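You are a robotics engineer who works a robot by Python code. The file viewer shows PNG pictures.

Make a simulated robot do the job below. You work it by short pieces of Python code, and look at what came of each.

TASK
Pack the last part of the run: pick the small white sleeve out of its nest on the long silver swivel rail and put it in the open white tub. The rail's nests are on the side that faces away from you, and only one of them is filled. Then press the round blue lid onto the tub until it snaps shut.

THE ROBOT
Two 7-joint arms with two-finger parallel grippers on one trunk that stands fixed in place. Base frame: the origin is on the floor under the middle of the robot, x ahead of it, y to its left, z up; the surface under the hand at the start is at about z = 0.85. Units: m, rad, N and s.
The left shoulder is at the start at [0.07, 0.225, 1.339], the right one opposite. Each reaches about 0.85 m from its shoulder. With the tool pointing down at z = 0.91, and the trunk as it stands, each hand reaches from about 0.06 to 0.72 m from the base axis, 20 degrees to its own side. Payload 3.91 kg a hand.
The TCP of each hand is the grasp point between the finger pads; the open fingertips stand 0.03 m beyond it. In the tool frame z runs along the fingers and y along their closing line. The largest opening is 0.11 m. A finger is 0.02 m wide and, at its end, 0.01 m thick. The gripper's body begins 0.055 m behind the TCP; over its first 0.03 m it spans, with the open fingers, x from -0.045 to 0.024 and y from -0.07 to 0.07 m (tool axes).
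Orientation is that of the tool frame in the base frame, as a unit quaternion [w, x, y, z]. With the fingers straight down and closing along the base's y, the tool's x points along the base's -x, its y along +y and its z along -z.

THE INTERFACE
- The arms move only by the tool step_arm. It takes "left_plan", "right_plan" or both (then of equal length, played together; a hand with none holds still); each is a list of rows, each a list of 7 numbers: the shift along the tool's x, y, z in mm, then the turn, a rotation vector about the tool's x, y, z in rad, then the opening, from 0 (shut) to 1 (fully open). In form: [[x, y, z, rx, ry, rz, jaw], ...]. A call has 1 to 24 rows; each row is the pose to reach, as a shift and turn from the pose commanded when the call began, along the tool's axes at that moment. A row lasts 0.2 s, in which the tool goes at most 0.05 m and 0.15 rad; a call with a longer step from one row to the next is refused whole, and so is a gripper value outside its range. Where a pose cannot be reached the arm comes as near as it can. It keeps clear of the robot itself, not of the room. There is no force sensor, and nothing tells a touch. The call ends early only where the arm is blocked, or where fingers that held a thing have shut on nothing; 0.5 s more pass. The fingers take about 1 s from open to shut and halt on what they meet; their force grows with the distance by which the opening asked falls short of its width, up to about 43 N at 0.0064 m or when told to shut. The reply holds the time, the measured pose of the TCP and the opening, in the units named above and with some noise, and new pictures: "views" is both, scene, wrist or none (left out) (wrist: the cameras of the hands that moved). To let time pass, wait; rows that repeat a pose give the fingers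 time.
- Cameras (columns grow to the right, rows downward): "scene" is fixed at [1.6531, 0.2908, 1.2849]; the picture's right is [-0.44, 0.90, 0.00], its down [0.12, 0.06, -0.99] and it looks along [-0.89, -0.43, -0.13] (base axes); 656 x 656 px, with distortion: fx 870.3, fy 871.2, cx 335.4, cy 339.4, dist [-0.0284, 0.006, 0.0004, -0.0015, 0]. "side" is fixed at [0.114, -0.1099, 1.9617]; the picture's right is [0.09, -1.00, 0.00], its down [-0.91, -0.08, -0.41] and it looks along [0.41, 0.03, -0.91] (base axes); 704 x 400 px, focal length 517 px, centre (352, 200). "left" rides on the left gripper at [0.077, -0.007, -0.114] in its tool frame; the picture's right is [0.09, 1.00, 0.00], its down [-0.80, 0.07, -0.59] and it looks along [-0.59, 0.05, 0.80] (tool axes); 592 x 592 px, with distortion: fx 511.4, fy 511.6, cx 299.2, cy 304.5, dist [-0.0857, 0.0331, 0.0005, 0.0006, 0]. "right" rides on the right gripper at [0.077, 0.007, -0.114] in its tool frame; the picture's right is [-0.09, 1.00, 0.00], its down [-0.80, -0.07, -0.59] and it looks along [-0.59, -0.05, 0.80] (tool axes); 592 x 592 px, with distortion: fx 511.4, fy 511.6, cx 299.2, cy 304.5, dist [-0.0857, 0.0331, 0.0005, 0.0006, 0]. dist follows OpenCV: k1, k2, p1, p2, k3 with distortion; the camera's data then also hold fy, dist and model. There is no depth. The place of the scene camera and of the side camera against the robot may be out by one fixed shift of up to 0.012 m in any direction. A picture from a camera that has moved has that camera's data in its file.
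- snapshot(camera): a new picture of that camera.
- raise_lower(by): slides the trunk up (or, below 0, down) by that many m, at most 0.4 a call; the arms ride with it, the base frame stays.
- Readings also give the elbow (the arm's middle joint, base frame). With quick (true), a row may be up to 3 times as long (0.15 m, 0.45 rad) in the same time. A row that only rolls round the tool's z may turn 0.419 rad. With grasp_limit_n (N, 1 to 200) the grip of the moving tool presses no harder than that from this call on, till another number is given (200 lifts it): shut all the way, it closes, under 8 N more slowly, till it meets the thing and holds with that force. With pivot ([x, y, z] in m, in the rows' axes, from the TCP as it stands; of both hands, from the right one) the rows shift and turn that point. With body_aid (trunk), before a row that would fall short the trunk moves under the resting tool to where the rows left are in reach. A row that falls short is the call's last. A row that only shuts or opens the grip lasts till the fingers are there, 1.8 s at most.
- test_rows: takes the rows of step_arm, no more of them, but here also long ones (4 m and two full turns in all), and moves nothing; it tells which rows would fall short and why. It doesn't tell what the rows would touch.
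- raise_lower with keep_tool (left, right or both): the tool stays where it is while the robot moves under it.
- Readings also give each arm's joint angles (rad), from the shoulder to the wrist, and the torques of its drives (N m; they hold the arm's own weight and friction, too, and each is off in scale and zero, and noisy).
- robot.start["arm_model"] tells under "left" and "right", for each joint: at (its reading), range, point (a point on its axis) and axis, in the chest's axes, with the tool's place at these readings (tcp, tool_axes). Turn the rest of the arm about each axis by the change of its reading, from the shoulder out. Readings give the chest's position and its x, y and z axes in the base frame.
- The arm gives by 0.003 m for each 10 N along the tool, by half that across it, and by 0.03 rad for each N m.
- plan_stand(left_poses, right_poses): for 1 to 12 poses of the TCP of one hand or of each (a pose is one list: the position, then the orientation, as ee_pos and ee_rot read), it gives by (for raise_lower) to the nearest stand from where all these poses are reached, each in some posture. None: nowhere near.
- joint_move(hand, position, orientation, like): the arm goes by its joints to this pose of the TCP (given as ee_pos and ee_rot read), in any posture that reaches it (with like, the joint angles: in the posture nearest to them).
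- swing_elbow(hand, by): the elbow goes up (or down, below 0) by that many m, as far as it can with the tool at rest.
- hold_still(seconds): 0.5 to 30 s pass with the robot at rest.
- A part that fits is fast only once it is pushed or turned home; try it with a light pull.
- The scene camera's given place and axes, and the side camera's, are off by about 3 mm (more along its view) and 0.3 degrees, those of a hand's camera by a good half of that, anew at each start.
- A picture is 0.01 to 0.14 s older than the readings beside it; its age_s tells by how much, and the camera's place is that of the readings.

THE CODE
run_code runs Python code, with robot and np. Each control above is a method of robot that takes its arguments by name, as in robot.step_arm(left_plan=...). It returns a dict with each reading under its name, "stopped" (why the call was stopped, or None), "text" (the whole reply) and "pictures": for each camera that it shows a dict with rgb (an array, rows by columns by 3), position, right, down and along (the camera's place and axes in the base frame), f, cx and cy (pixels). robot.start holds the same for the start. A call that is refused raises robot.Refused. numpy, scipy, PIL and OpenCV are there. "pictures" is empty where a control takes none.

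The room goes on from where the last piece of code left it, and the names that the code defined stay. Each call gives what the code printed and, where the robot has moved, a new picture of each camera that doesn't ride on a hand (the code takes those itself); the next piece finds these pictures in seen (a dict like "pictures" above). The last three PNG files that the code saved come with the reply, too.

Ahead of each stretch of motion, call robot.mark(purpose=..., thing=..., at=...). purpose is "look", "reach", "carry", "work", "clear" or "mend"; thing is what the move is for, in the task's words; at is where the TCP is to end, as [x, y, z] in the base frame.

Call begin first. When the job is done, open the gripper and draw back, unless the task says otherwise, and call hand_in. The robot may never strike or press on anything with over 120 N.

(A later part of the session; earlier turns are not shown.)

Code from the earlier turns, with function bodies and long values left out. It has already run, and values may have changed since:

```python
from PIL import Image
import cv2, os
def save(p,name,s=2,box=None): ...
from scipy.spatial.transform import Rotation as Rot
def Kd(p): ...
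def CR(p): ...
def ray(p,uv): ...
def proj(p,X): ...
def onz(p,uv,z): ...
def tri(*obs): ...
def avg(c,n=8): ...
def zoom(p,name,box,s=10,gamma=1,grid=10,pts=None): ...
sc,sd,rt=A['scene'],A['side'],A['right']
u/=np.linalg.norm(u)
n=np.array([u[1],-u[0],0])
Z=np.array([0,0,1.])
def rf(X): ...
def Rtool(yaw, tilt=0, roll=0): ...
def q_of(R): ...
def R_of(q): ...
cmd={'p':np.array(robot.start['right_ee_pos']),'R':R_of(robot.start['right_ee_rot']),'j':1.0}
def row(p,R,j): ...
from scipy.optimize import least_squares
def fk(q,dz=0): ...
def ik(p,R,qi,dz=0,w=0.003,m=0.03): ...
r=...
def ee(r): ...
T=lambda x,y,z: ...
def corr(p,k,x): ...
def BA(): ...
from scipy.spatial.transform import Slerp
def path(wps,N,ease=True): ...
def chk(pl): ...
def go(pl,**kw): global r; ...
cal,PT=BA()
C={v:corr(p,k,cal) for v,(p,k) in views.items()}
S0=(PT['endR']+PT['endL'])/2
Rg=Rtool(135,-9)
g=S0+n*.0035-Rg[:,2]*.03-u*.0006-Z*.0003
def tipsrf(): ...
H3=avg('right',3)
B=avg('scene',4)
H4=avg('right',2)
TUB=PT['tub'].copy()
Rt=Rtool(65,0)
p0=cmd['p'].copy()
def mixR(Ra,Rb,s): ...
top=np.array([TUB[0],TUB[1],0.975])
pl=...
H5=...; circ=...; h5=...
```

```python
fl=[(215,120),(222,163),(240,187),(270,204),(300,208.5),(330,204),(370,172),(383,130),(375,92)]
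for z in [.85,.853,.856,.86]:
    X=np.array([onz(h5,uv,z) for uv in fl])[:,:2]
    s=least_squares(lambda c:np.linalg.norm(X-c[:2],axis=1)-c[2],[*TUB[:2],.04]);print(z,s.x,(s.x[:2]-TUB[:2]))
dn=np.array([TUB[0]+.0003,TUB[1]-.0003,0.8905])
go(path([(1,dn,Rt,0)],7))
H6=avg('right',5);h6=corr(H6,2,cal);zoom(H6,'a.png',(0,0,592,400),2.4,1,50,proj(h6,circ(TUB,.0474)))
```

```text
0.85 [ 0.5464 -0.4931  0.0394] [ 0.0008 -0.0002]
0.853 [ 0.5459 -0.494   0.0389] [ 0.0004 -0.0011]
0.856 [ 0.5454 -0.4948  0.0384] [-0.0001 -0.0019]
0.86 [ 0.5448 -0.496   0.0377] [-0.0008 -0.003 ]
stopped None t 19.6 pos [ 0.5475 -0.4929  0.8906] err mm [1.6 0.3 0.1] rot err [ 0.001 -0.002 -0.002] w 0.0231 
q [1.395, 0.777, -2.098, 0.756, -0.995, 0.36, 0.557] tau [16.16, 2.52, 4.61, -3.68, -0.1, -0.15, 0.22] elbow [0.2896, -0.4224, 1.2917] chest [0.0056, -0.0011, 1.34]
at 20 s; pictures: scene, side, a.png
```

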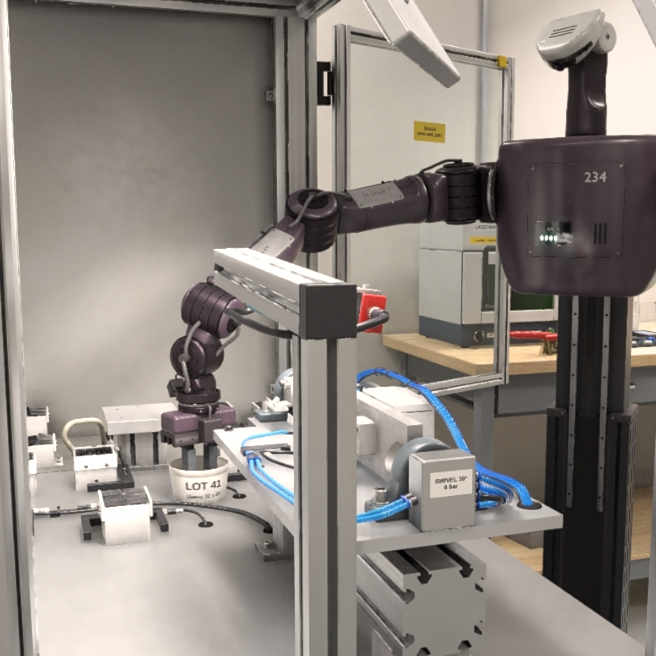

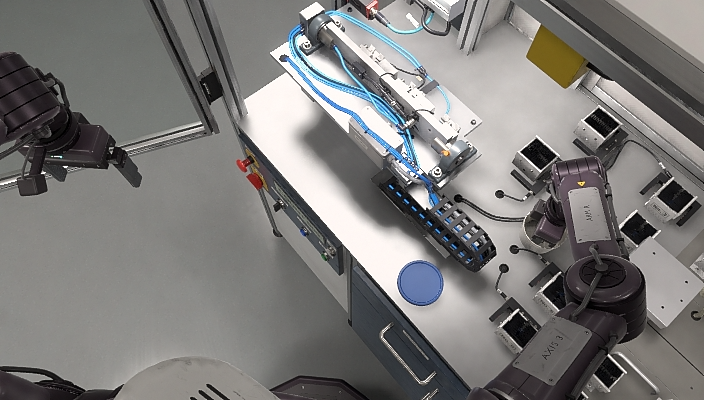

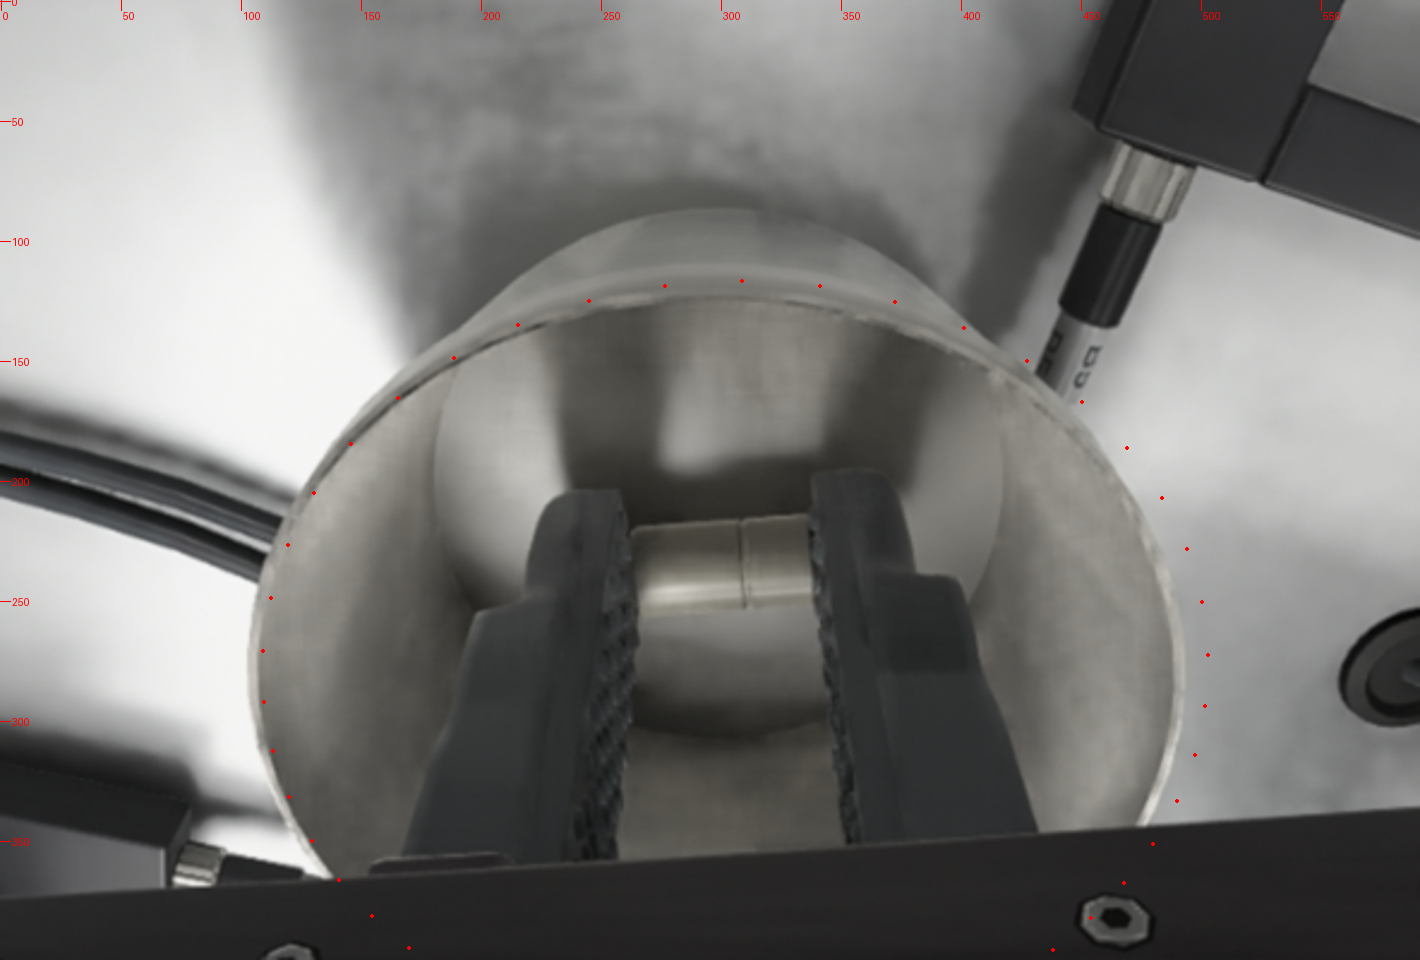

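```python
d2=dn-Z*.0018
go([(d2,Rt,0),(d2,Rt,.036/.11)])
H7=avg('right',5);h7=corr(H7,2,cal);zoom(H7,'a.png',(0,0,592,400),2,1,50,proj(h7,circ(TUB,.0474)))
LID=PT['lid'].copy()
def blue_edge(p,box):
    a=np.asarray(p['rgb'],float);m=((a[...,2]-a[...,0])/(a.sum(2)/3+20)>0.22).astype(np.uint8)
    mm=np.zeros_like(m);mm[box[1]:box[3],box[0]:box[2]]=m[box[1]:box[3],box[0]:box[2]]
    cs,_=cv2.findContours(mm,cv2.RETR_EXTERNAL,cv2.CHAIN_APPROX_NONE);return max(cs,key=cv2.contourArea)[:,0].astype(float)
def fitc(p,uvs,z,c0):
    X=np.array([onz(p,uv,z) for uv in uvs])[:,:2]
    s=least_squares(lambda c:np.linalg.norm(X-c[:2],axis=1)-c[2],[c0[0],c0[1],.049],loss='cauchy',f_scale=.0006);return s.x
for z in [.853,.856,.859]:
    print(z,fitc(C['sd'],blue_edge(sd,(390,255,450,312)),z,LID),fitc(C['H0'],blue_edge(rt,(415,105,525,210)),z,LID))
Rl=Rtool(-15,0)
lp=np.array([LID[0],LID[1],0.965])-n*.008
p0=cmd['p'].copy()
def at(f,z): x=p0+(lp-p0)*f; x[2]=z; return x
pl=path([(.2,at(0,.965),Rt,cmd['j']),(.38,at(.15,1.05),mixR(Rt,Rl,.25),.7),(.6,at(.6,1.07),mixR(Rt,Rl,.6),1),(.8,at(.97,1.04),mixR(Rt,Rl,.9),1),(1,lp,Rl,1)],18)
for x in pl:print(rf(x[0]+x[1][:,2]*.03).round(0),round(x[0][2]-.03,3),round(x[2],2))
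chk(pl)
```

```text
stopped None t 20.6 pos [ 0.5474 -0.4935  0.8894] err mm [ 1.5 -0.3  0.7] rot err [ 0.001 -0.002 -0.002] w 0.0365 
q [1.388, 0.77, -2.1, 0.742, -0.991, 0.367, 0.553] tau [15.73, 2.19, 4.34, -3.83, -0.11, -0.1, 0.21] elbow [0.293, -0.4195, 1.2871] chest [0.0057, -0.0011, 1.34]
0.853 [ 0.4165 -0.2328  0.0493] [ 0.4188 -0.2319  0.0503]
0.856 [ 0.4157 -0.2324  0.0492] [ 0.4176 -0.2329  0.05  ]
0.859 [ 0.4148 -0.2321  0.0491] [ 0.4164 -0.2338  0.0498]
[-258.   55. -191.] 0.868 0.33
[-258.   55. -178.] 0.882 0.33
[-258.   55. -161.] 0.899 0.33
[-258.   55. -139.] 0.92 0.33
[-258.   54. -113.] 0.946 0.38
[-254.   42.  -77.] 0.983 0.51
[-247.   20.  -45.] 1.015 0.65
[-237.   -8.  -32.] 1.027 0.77
[-223.  -52.  -24.] 1.035 0.86
[-208.  -99.  -20.] 1.04 0.96
[-194. -142.  -21.] 1.038 1.0
[-179. -186.  -31.] 1.028 1.0
[-170. -216.  -44.] 1.015 1.0
[-168. -223.  -58.] 1.001 1.0
[-167. -226.  -76.] 0.984 1.0
[-166. -228.  -94.] 0.965 1.0
[-166. -229. -111.] 0.948 1.0
[-166. -229. -124.] 0.935 1.0
max step 0.049593187039283664 0.15997219107318034
every row is in reach
at 21 s; pictures: scene, side, a.png
```

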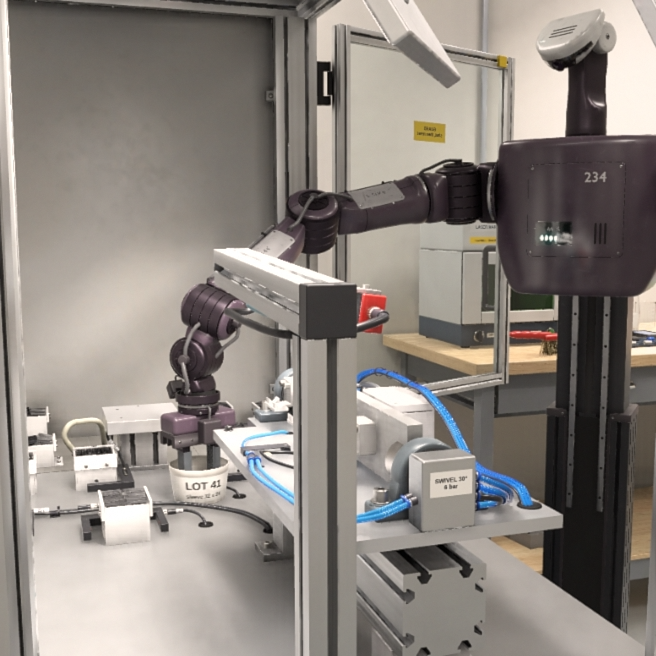

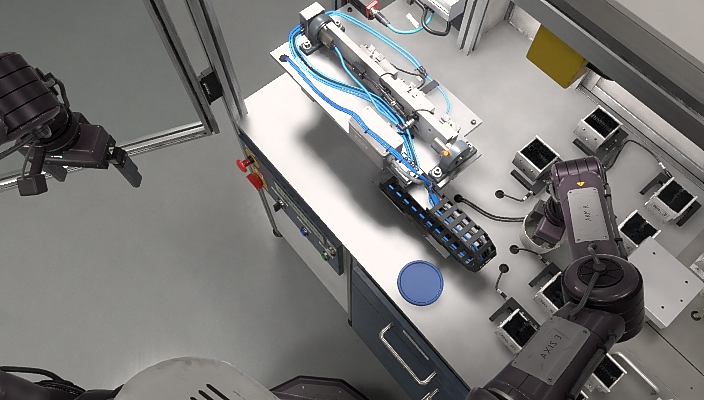

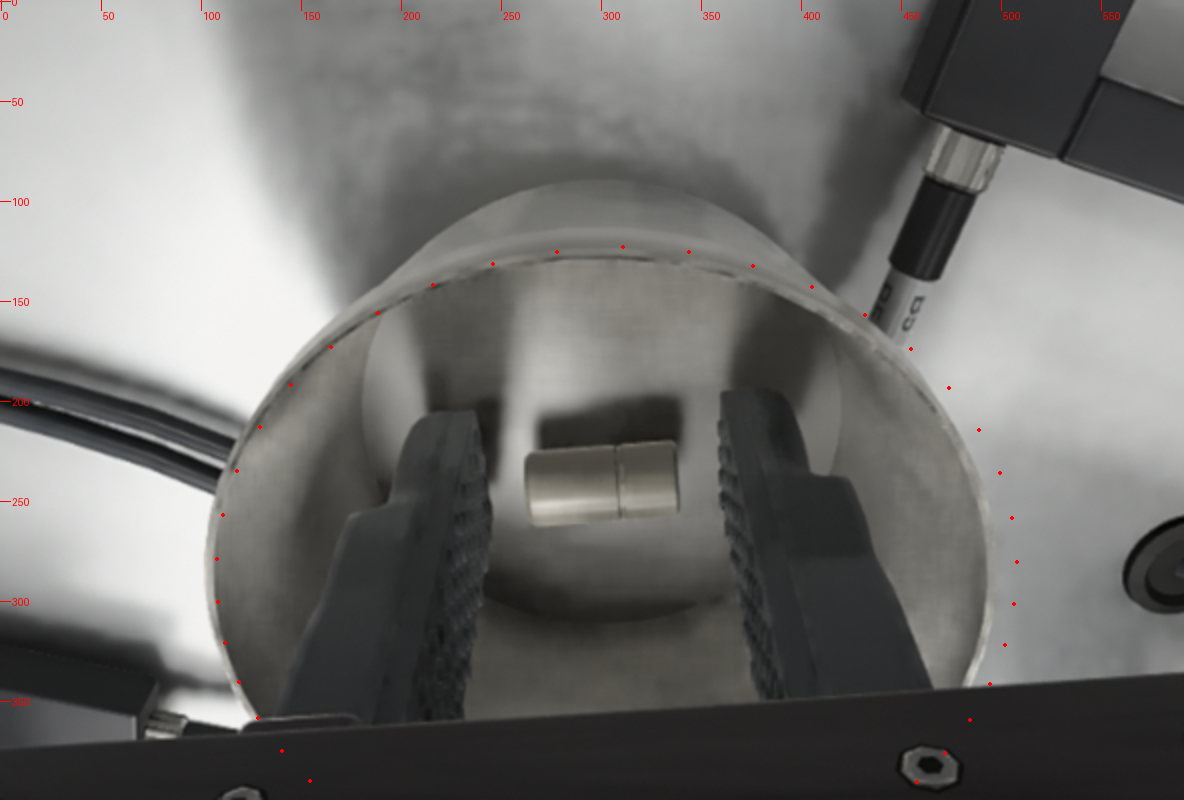

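```python
up=at(0,.965)
robot.mark(purpose='clear',thing='small white sleeve',at=[float(x) for x in up])
go(path([(1,up,Rt,cmd['j'])],4))
H8=avg('right',3)
robot.mark(purpose='reach',thing='round blue lid',at=[float(LID[0]),float(LID[1]),0.882])
pl=path([(.25,at(.17,1.045),mixR(Rt,Rl,.27),.65),(.5,at(.6,1.065),mixR(Rt,Rl,.54),1),(.75,at(.97,1.04),mixR(Rt,Rl,.83),1),(1,lp,Rl,1)],16)
chk(pl);go(pl)
H9=avg('right',5);h9=corr(H9,2,cal);zoom(H9,'a.png',(0,0,592,400),2.4,1,50,proj(h9,circ(LID,.0497)))
```

```text
stopped None t 21.9 pos [ 0.5482 -0.4927  0.9666] err mm [2.3 0.5 1.6] rot err [ 0.001 -0.002 -0.002] w 0.0365 
q [1.611, 0.88, -2.138, 0.942, -1.131, 0.326, 0.564] tau [14.93, -0.42, 5.74, -3.2, -0.15, -0.14, 0.22] elbow [0.2724, -0.4472, 1.3348] chest [0.0061, 0.0006, 1.34]
max step 0.04605372444724412 0.1311233142099864
every row is in reach
stopped None t 25.9 pos [ 0.4111 -0.2267  0.9658] err mm [0.3 0.3 0.8] rot err [ 0.004  0.003 -0.001] w 0.11 
q [1.662, 0.894, -2.066, 1.955, -1.155, -0.103, 2.857] tau [12.8, -0.17, 7.15, -0.39, -0.11, 0.01, 0.13] elbow [0.2737, -0.4466, 1.348] chest [0.0065, 0.0006, 1.3396]
at 26 s; pictures: scene, side, a.png
```

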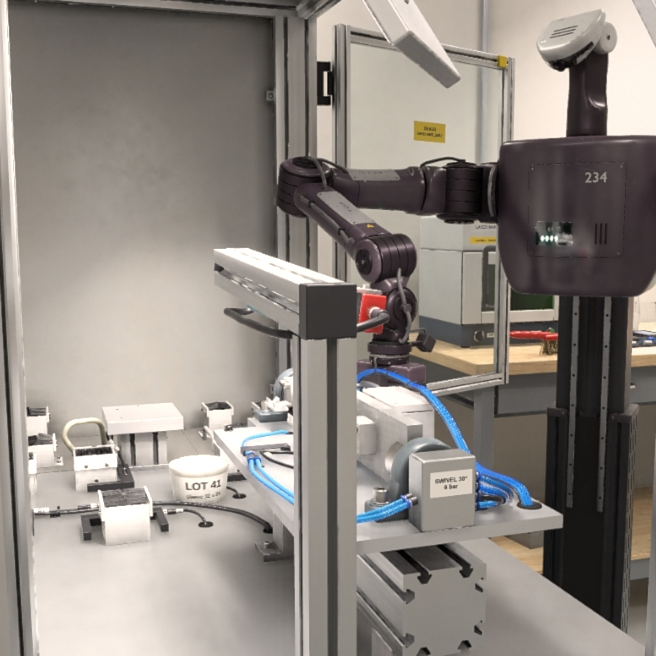

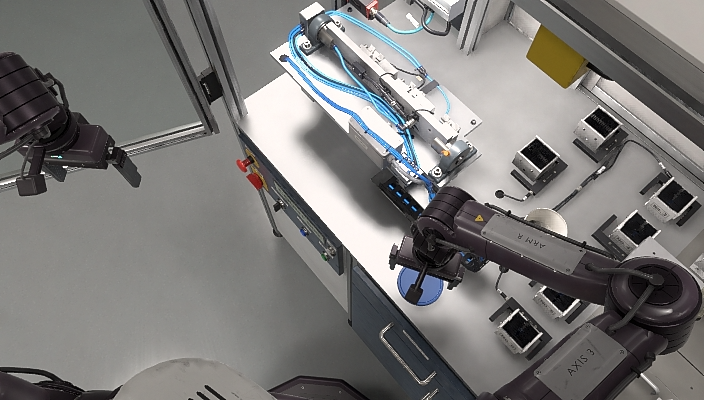

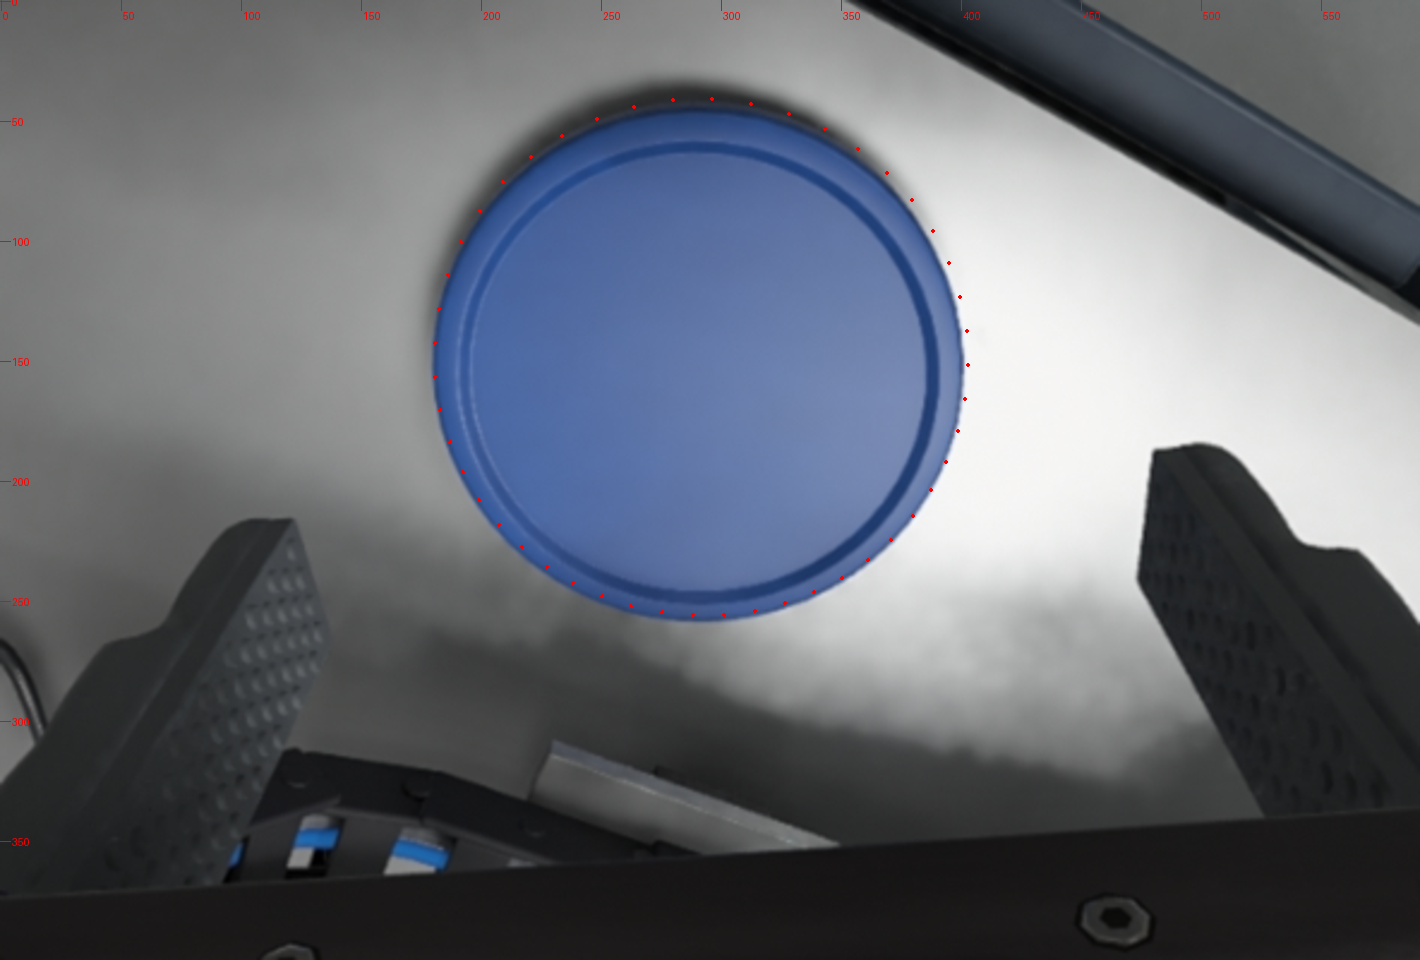

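```python
E=blue_edge(H9,(170,30,415,270))
def fitcyl(p,E,z0,z1,c0):
    X0=np.array([onz(p,uv,z0) for uv in E])[:,:2];X1=np.array([onz(p,uv,z1) for uv in E])[:,:2]
    f=lambda c:np.minimum(np.linalg.norm(X0-c[:2],axis=1),np.linalg.norm(X1-c[:2],axis=1))-c[2]
    s=least_squares(f,[c0[0],c0[1],.049],loss='cauchy',f_scale=.0005);return s.x,np.median(np.abs(s.fun))
for z1 in [.855,.857,.859,.861]:print(z1,fitcyl(h9,E,.85,z1,LID))
c,_=fitcyl(h9,E,.85,.858,LID)
lg=np.array([c[0],c[1],0.8812])
pl=path([(.55,np.array([c[0],c[1],.92]),Rl,1),(1,lg,Rl,1)],7);chk(pl);go(pl)
H10=avg('right',4);h10=corr(H10,2,cal);zoom(H10,'a.png',(0,0,592,400),2.4,1,50,proj(h10,circ([c[0],c[1],.858],c[2])))
```

```text
0.855 (array([ 0.418 , -0.2339,  0.0498]), np.float64(0.00011417998628551751))
0.857 (array([ 0.4174, -0.2336,  0.0493]), np.float64(0.00011903194212634083))
0.859 (array([ 0.4168, -0.2334,  0.0488]), np.float64(0.00014989592932242862))
0.861 (array([ 0.4162, -0.2331,  0.0483]), np.float64(0.00018334841684158193))
max step 0.015487925590581578 0.0
every row is in reach
stopped None t 27.7 pos [ 0.4171 -0.2334  0.8816] err mm [-0.   0.1  0.4] rot err [ 0.004  0.003 -0.001] w 0.11 
q [1.428, 0.833, -2.054, 1.752, -1.007, -0.197, 2.719] tau [12.77, 1.28, 6.78, 0.7, 0.0, -0.03, 0.16] elbow [0.2804, -0.4345, 1.3006] chest [0.0051, 0.0011, 1.3397]
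at 28 s; pictures: scene, side, a.png
```

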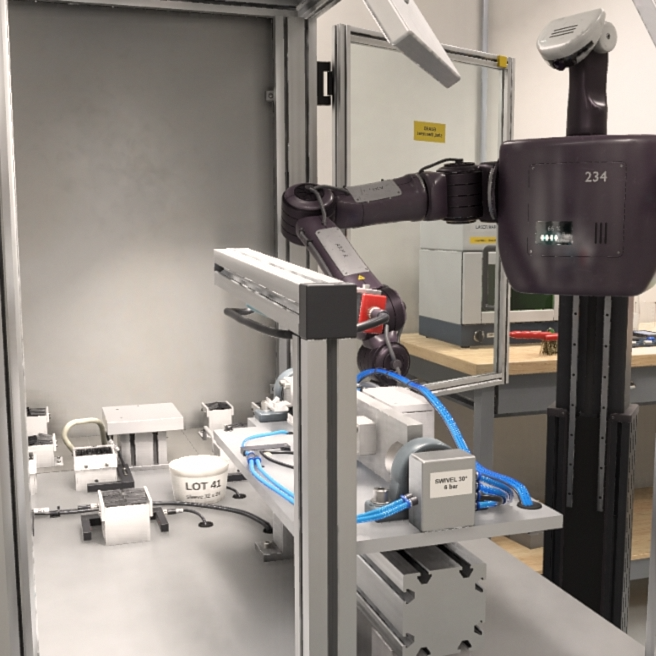

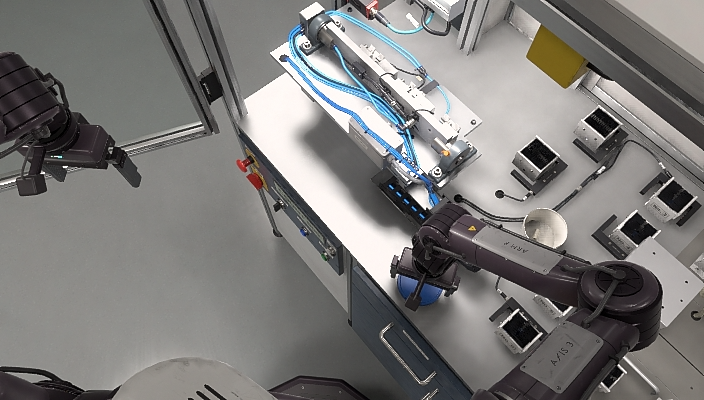

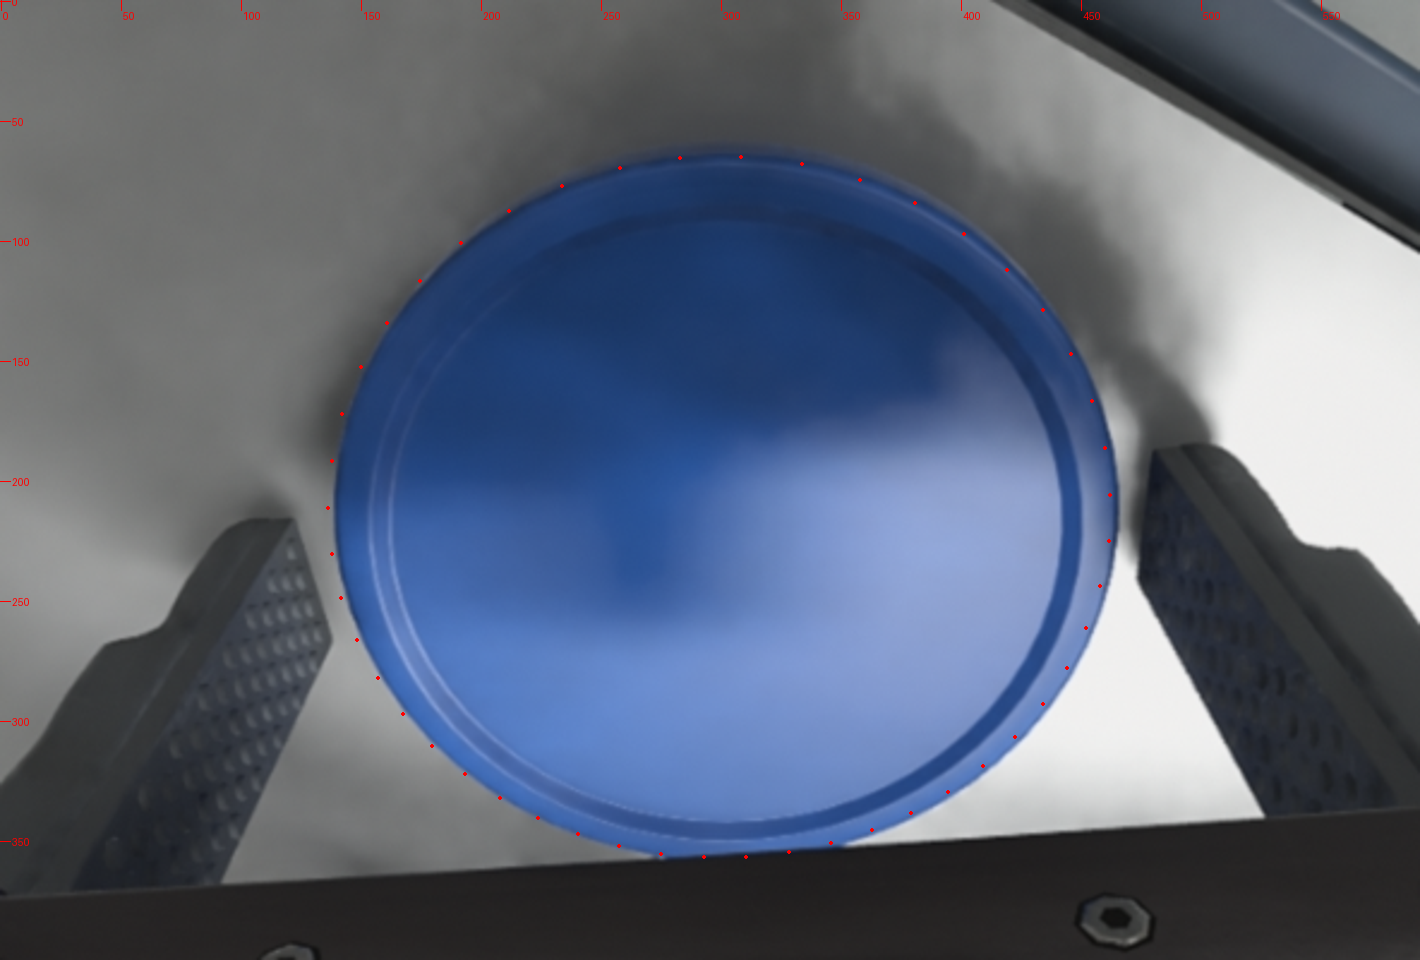

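```python
go([(cmd['p'],cmd['R'],0.0)],grasp_limit_n=25)
H11=avg('right',4);h11=corr(H11,2,cal);zoom(H11,'a.png',(0,0,592,400),2,1,50)
E=blue_edge(H11,(120,40,480,345));E=E[(E[:,1]<340)&~((E[:,1]>180)&(E[:,1]<275))]
p_,R_=ee(r)
for z1 in [.857,.858,.859]:
    c,e=fitcyl(h11,E,.85,z1,LID);print(c,e,'in tool',R_.T@(np.array([c[0],c[1],z1])-p_))
from scipy.ndimage import map_coordinates,gaussian_filter
def rim_edges(p,c,R,angs,w=.004):
    gimg=gaussian_filter(np.asarray(p['rgb'],float),(0.6,0.6,0));out=[]
    for a in angs:
        d=np.array([np.cos(a),np.sin(a),0]);rs=np.linspace(R-w,R+w,81);uv=proj(p,[c+d*x for x in rs])
        out.append([map_coordinates(gimg[...,k],[uv[:,1],uv[:,0]],order=1) for k in range(3)])
    return np.array(out).transpose(2,0,1)
ims=[rim_edges(corr(H,2,cal),TUB,.0474,np.radians(np.arange(0,360,.3)),.006) for H in (H5,H6,H8)]
Image.fromarray(np.vstack(ims).astype(np.uint8)).resize((1200,729)).save('b.png')
```

```text
stopped None t 29.2 pos [ 0.4172 -0.2329  0.8819] err mm [0.1 0.6 0.7] rot err [ 0.002  0.002 -0.001] w 0.1011 
q [1.428, 0.834, -2.053, 1.754, -1.005, -0.197, 2.717] tau [12.89, 1.32, 6.9, 0.61, -0.15, -0.12, 0.22] elbow [0.2804, -0.4345, 1.3006] chest [0.0052, 0.0011, 1.3397]
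[ 0.4174 -0.2344  0.05  ] 0.0001104407738409599 in tool [-0.0006 -0.0014  0.0249]
[ 0.417  -0.2343  0.0496] 0.00012814293133530524 in tool [-0.0002 -0.0013  0.0239]
[ 0.4165 -0.2341  0.0492] 0.0001576568829025314 in tool [ 0.0003 -0.0013  0.0229]
at 29 s; pictures: scene, side, a.png, b.png
```

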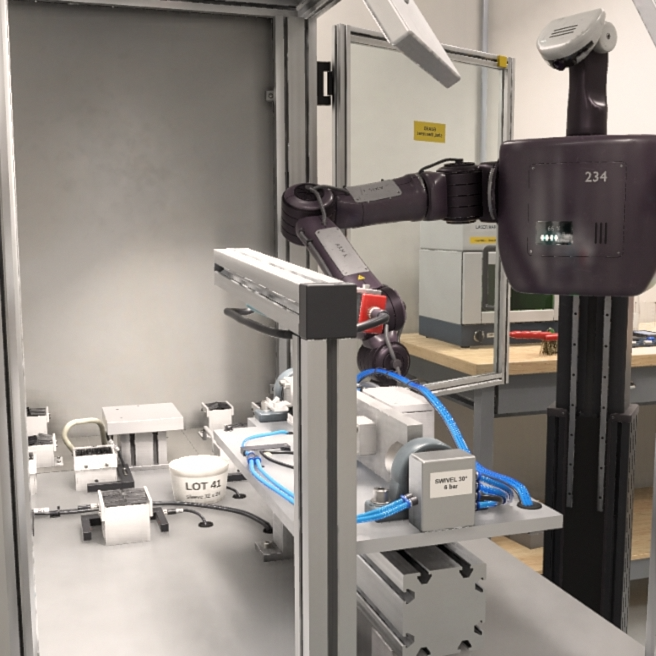

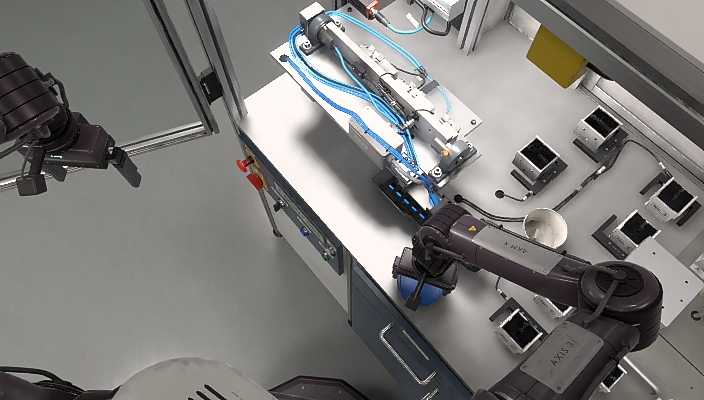

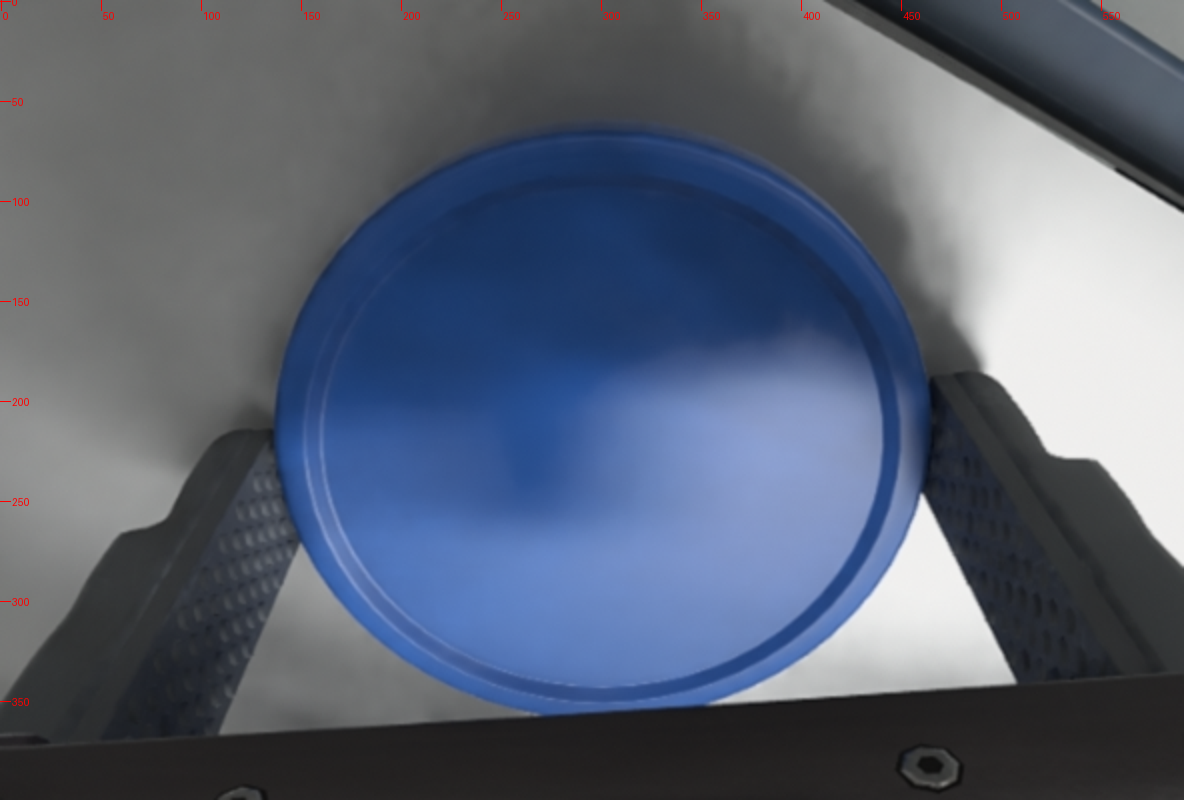

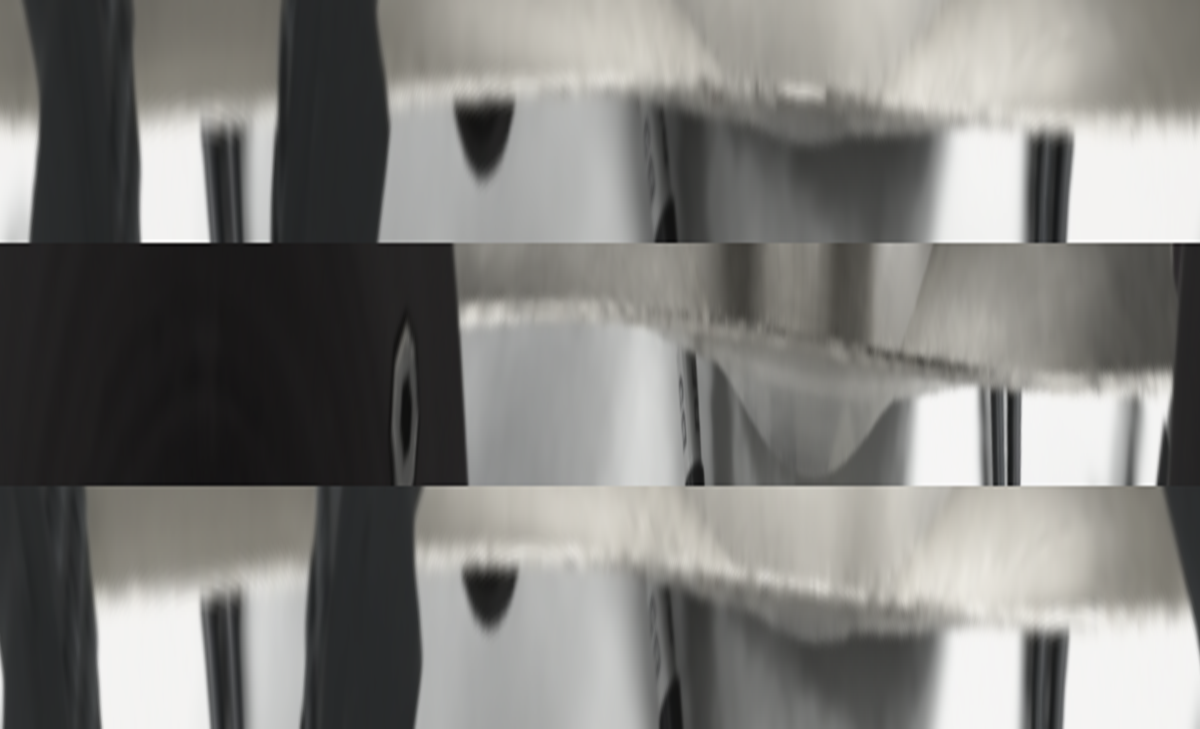

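```python
robot.mark(purpose='carry',thing='round blue lid',at=[float(TUB[0]),float(TUB[1]),0.935])
p0=cmd['p'].copy();lp=np.array([TUB[0],TUB[1],0.982])
pl=path([(.22,at(0,.97),Rl,0),(.38,at(.08,1.045),mixR(Rl,Rt,.2),0),(.58,at(.45,1.065),mixR(Rl,Rt,.46),0),(.8,at(.88,1.045),mixR(Rl,Rt,.74),0),(1,lp,Rt,0)],19)
for x in pl:print(rf(x[0]).round(0)[:2],round(x[0][2]-.032,3))
chk(pl);go(pl)
H12=avg('right',5);h12=corr(H12,2,cal);zoom(H12,'a.png',(0,0,592,400),2.4,1,50,proj(h12,circ(TUB,.047)))
B12=avg('scene',6);zoom(B12,'b.png',(150,410,250,515),10,1.5,10)
```

```text
[-166. -220.] 0.859
[-166. -220.] 0.872
[-166. -220.] 0.889
[-166. -220.] 0.909
[-166. -220.] 0.933
[-167. -217.] 0.963
[-170. -207.] 0.997
[-175. -193.] 1.016
[-185. -163.] 1.026
[-199. -122.] 1.032
[-211.  -84.] 1.033
[-225.  -43.] 1.029
[-238.   -6.] 1.022
[-246.   20.] 1.014
[-251.   33.] 1.004
[-254.   44.] 0.99
[-257.   51.] 0.974
[-258.   54.] 0.961
[-258.   55.] 0.95
max step 0.043259852684611924 0.12411456421530177
every row is in reach
stopped None t 34.0 pos [ 0.5467 -0.4913  0.9803] err mm [ 1.1  1.6 -1.7] rot err [-0.002  0.006  0.003] w 0.1011 
q [1.663, 0.887, -2.171, 0.974, -1.15, 0.335, 0.581] tau [15.71, -0.59, 5.92, -3.9, -0.16, -0.08, 0.21] elbow [0.2732, -0.4484, 1.3473] chest [0.0058, -0.0009, 1.3411]
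at 34 s; pictures: scene, side, a.png, b.png
```

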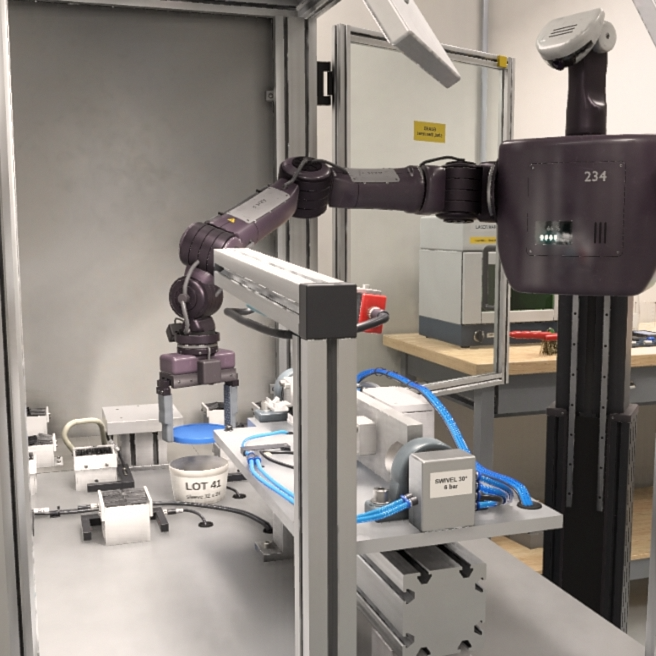

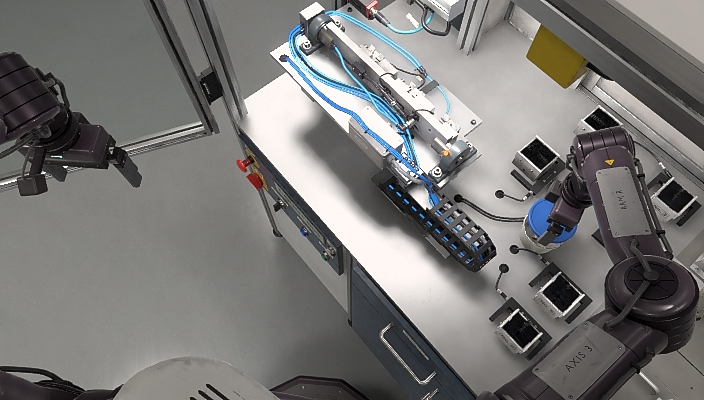

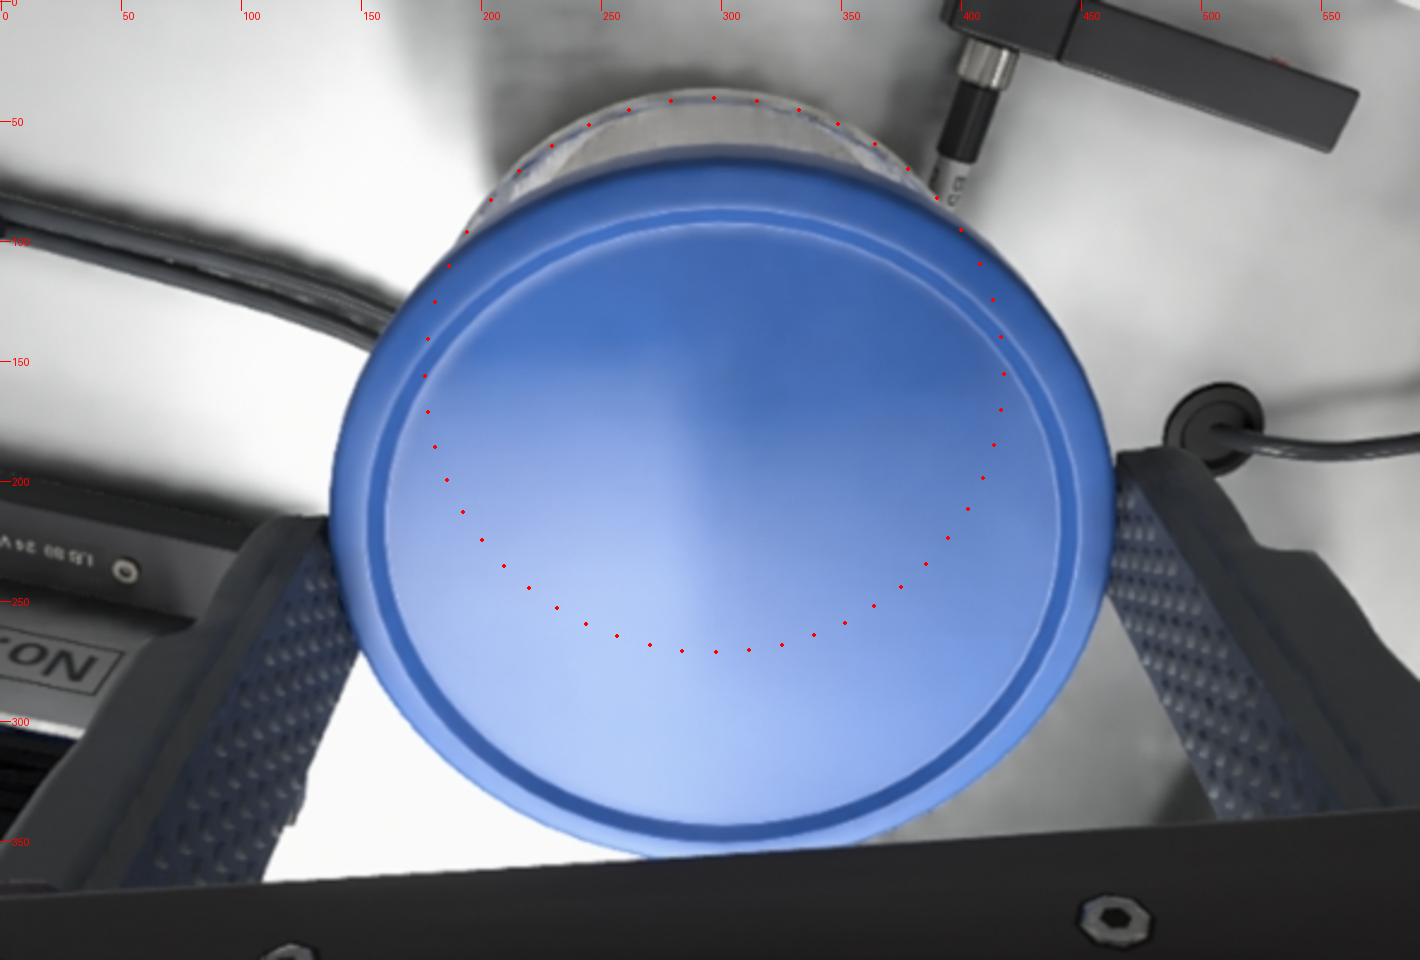

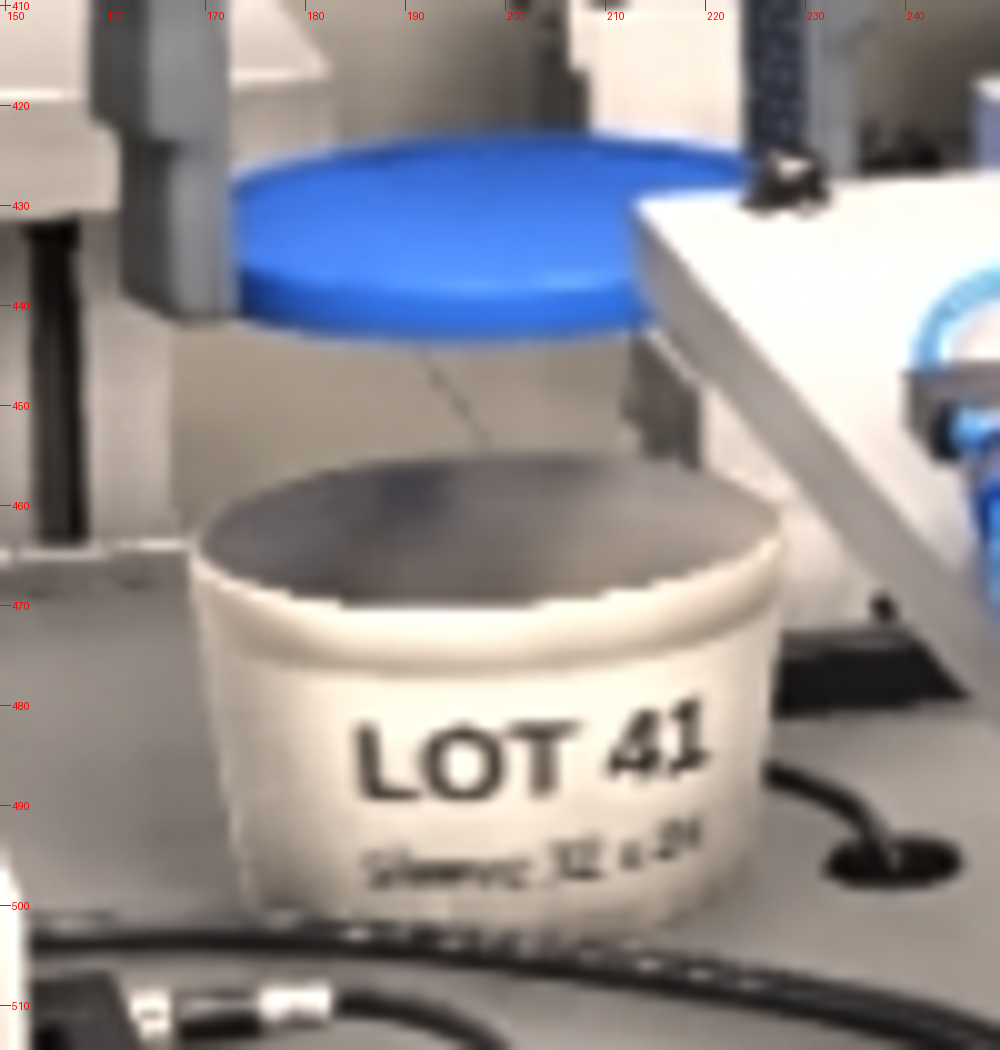

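```python
rim5=[(173.3,160),(423.3,172),(310,283.5),(418.5,200),(417,120),(403,95),(178,132),(214,251),(395,238.5),(298,47.3)]
rim6=[(102.5,275),(493.5,278),(478,343),(111,232),(481,222),(450,176),(136,363),(300,121.5)]
for z in [.902,.904,.905,.906,.908]:
    print(z,fitc(h5,rim5,z,TUB),fitc(h6,rim6,z,TUB))
# transfer H5 -> H12 by table features
g5=cv2.cvtColor(H5['rgb'].astype(np.uint8),cv2.COLOR_RGB2GRAY);g12=cv2.cvtColor(H12['rgb'].astype(np.uint8),cv2.COLOR_RGB2GRAY)
for uv,z in [((418,30),.858),((576,45),.862),((563,68),.862),((48,243),.865),((449,29),.862),((515,175),.851)]:
    X=onz(h5,uv,z);gs=proj(h12,X).astype(np.float32)
    nx,st,_=cv2.calcOpticalFlowPyrLK(g5,g12,np.array([uv],np.float32),gs.copy(),winSize=(21,21),maxLevel=0,flags=cv2.OPTFLOW_USE_INITIAL_FLOW)
    print(uv,nx-gs,((onz(h12,nx[0],z)-X)*1000).round(1))
p_,R_=ee(r)
ring=[(300,89),(445,212),(303,346.3),(157,213),(201,120),(401,122),(402,306),(200,309)]
E=blue_edge(H12,(120,58,480,345));E=E[(E[:,1]<340)&(E[:,1]>100)&~((E[:,1]>180)&(E[:,1]<275))&(np.abs(E[:,0]-301)<165)]
for dz in [.022,.024,.026]:
    print(dz,fitc(h12,E,p_[2]-dz,TUB),fitc(h12,ring,p_[2]-dz,TUB))
D12=avg('side',6)
lc=p_+R_@np.array([0,0,.024])
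zoom(D12,'a.png',(510,185,590,260),12,1,10,proj(C['sd'],circ(TUB,.047)+circ(lc,.0505)))
zoom(B12,'b.png',(150,410,250,515),9,1.5,10,proj(C['sc'],circ(TUB,.047)+circ(lc,.0505)+circ(lc-Z*.008,.0505)))
```

```text
0.902 [ 0.5468 -0.4921  0.0481] [ 0.5482 -0.4916  0.0484]
0.904 [ 0.5464 -0.4928  0.0476] [ 0.5475 -0.493   0.0475]
0.905 [ 0.5462 -0.4932  0.0473] [ 0.5471 -0.4937  0.047 ]
0.906 [ 0.546  -0.4936  0.0471] [ 0.5467 -0.4943  0.0465]
0.908 [ 0.5456 -0.4943  0.0465] [ 0.5459 -0.4957  0.0456]
(418, 30) [[ 1.5262 -0.6367]] [-0.7  0.1  0. ]
(576, 45) [[1.2382 0.1445]] [-0.5  0.3  0. ]
(563, 68) [[ 1.5675 -1.235 ]] [-0.7 -0.2  0. ]
(48, 243) [[ 0.1417 -0.9753]] [-0.5 -0.4  0. ]
(449, 29) [[ 1.9047 -0.6539]] [-0.8  0.2  0. ]
(515, 175) [[1.799  0.6512]] [-0.7  0.8  0. ]
0.022 [ 0.5451 -0.4916  0.0499] [ 0.5449 -0.4923  0.0439]
0.024 [ 0.5456 -0.4906  0.0506] [ 0.5454 -0.4914  0.0445]
0.026 [ 0.5462 -0.4896  0.0513] [ 0.546  -0.4904  0.0451]
at 34 s; pictures: a.png, b.png
```

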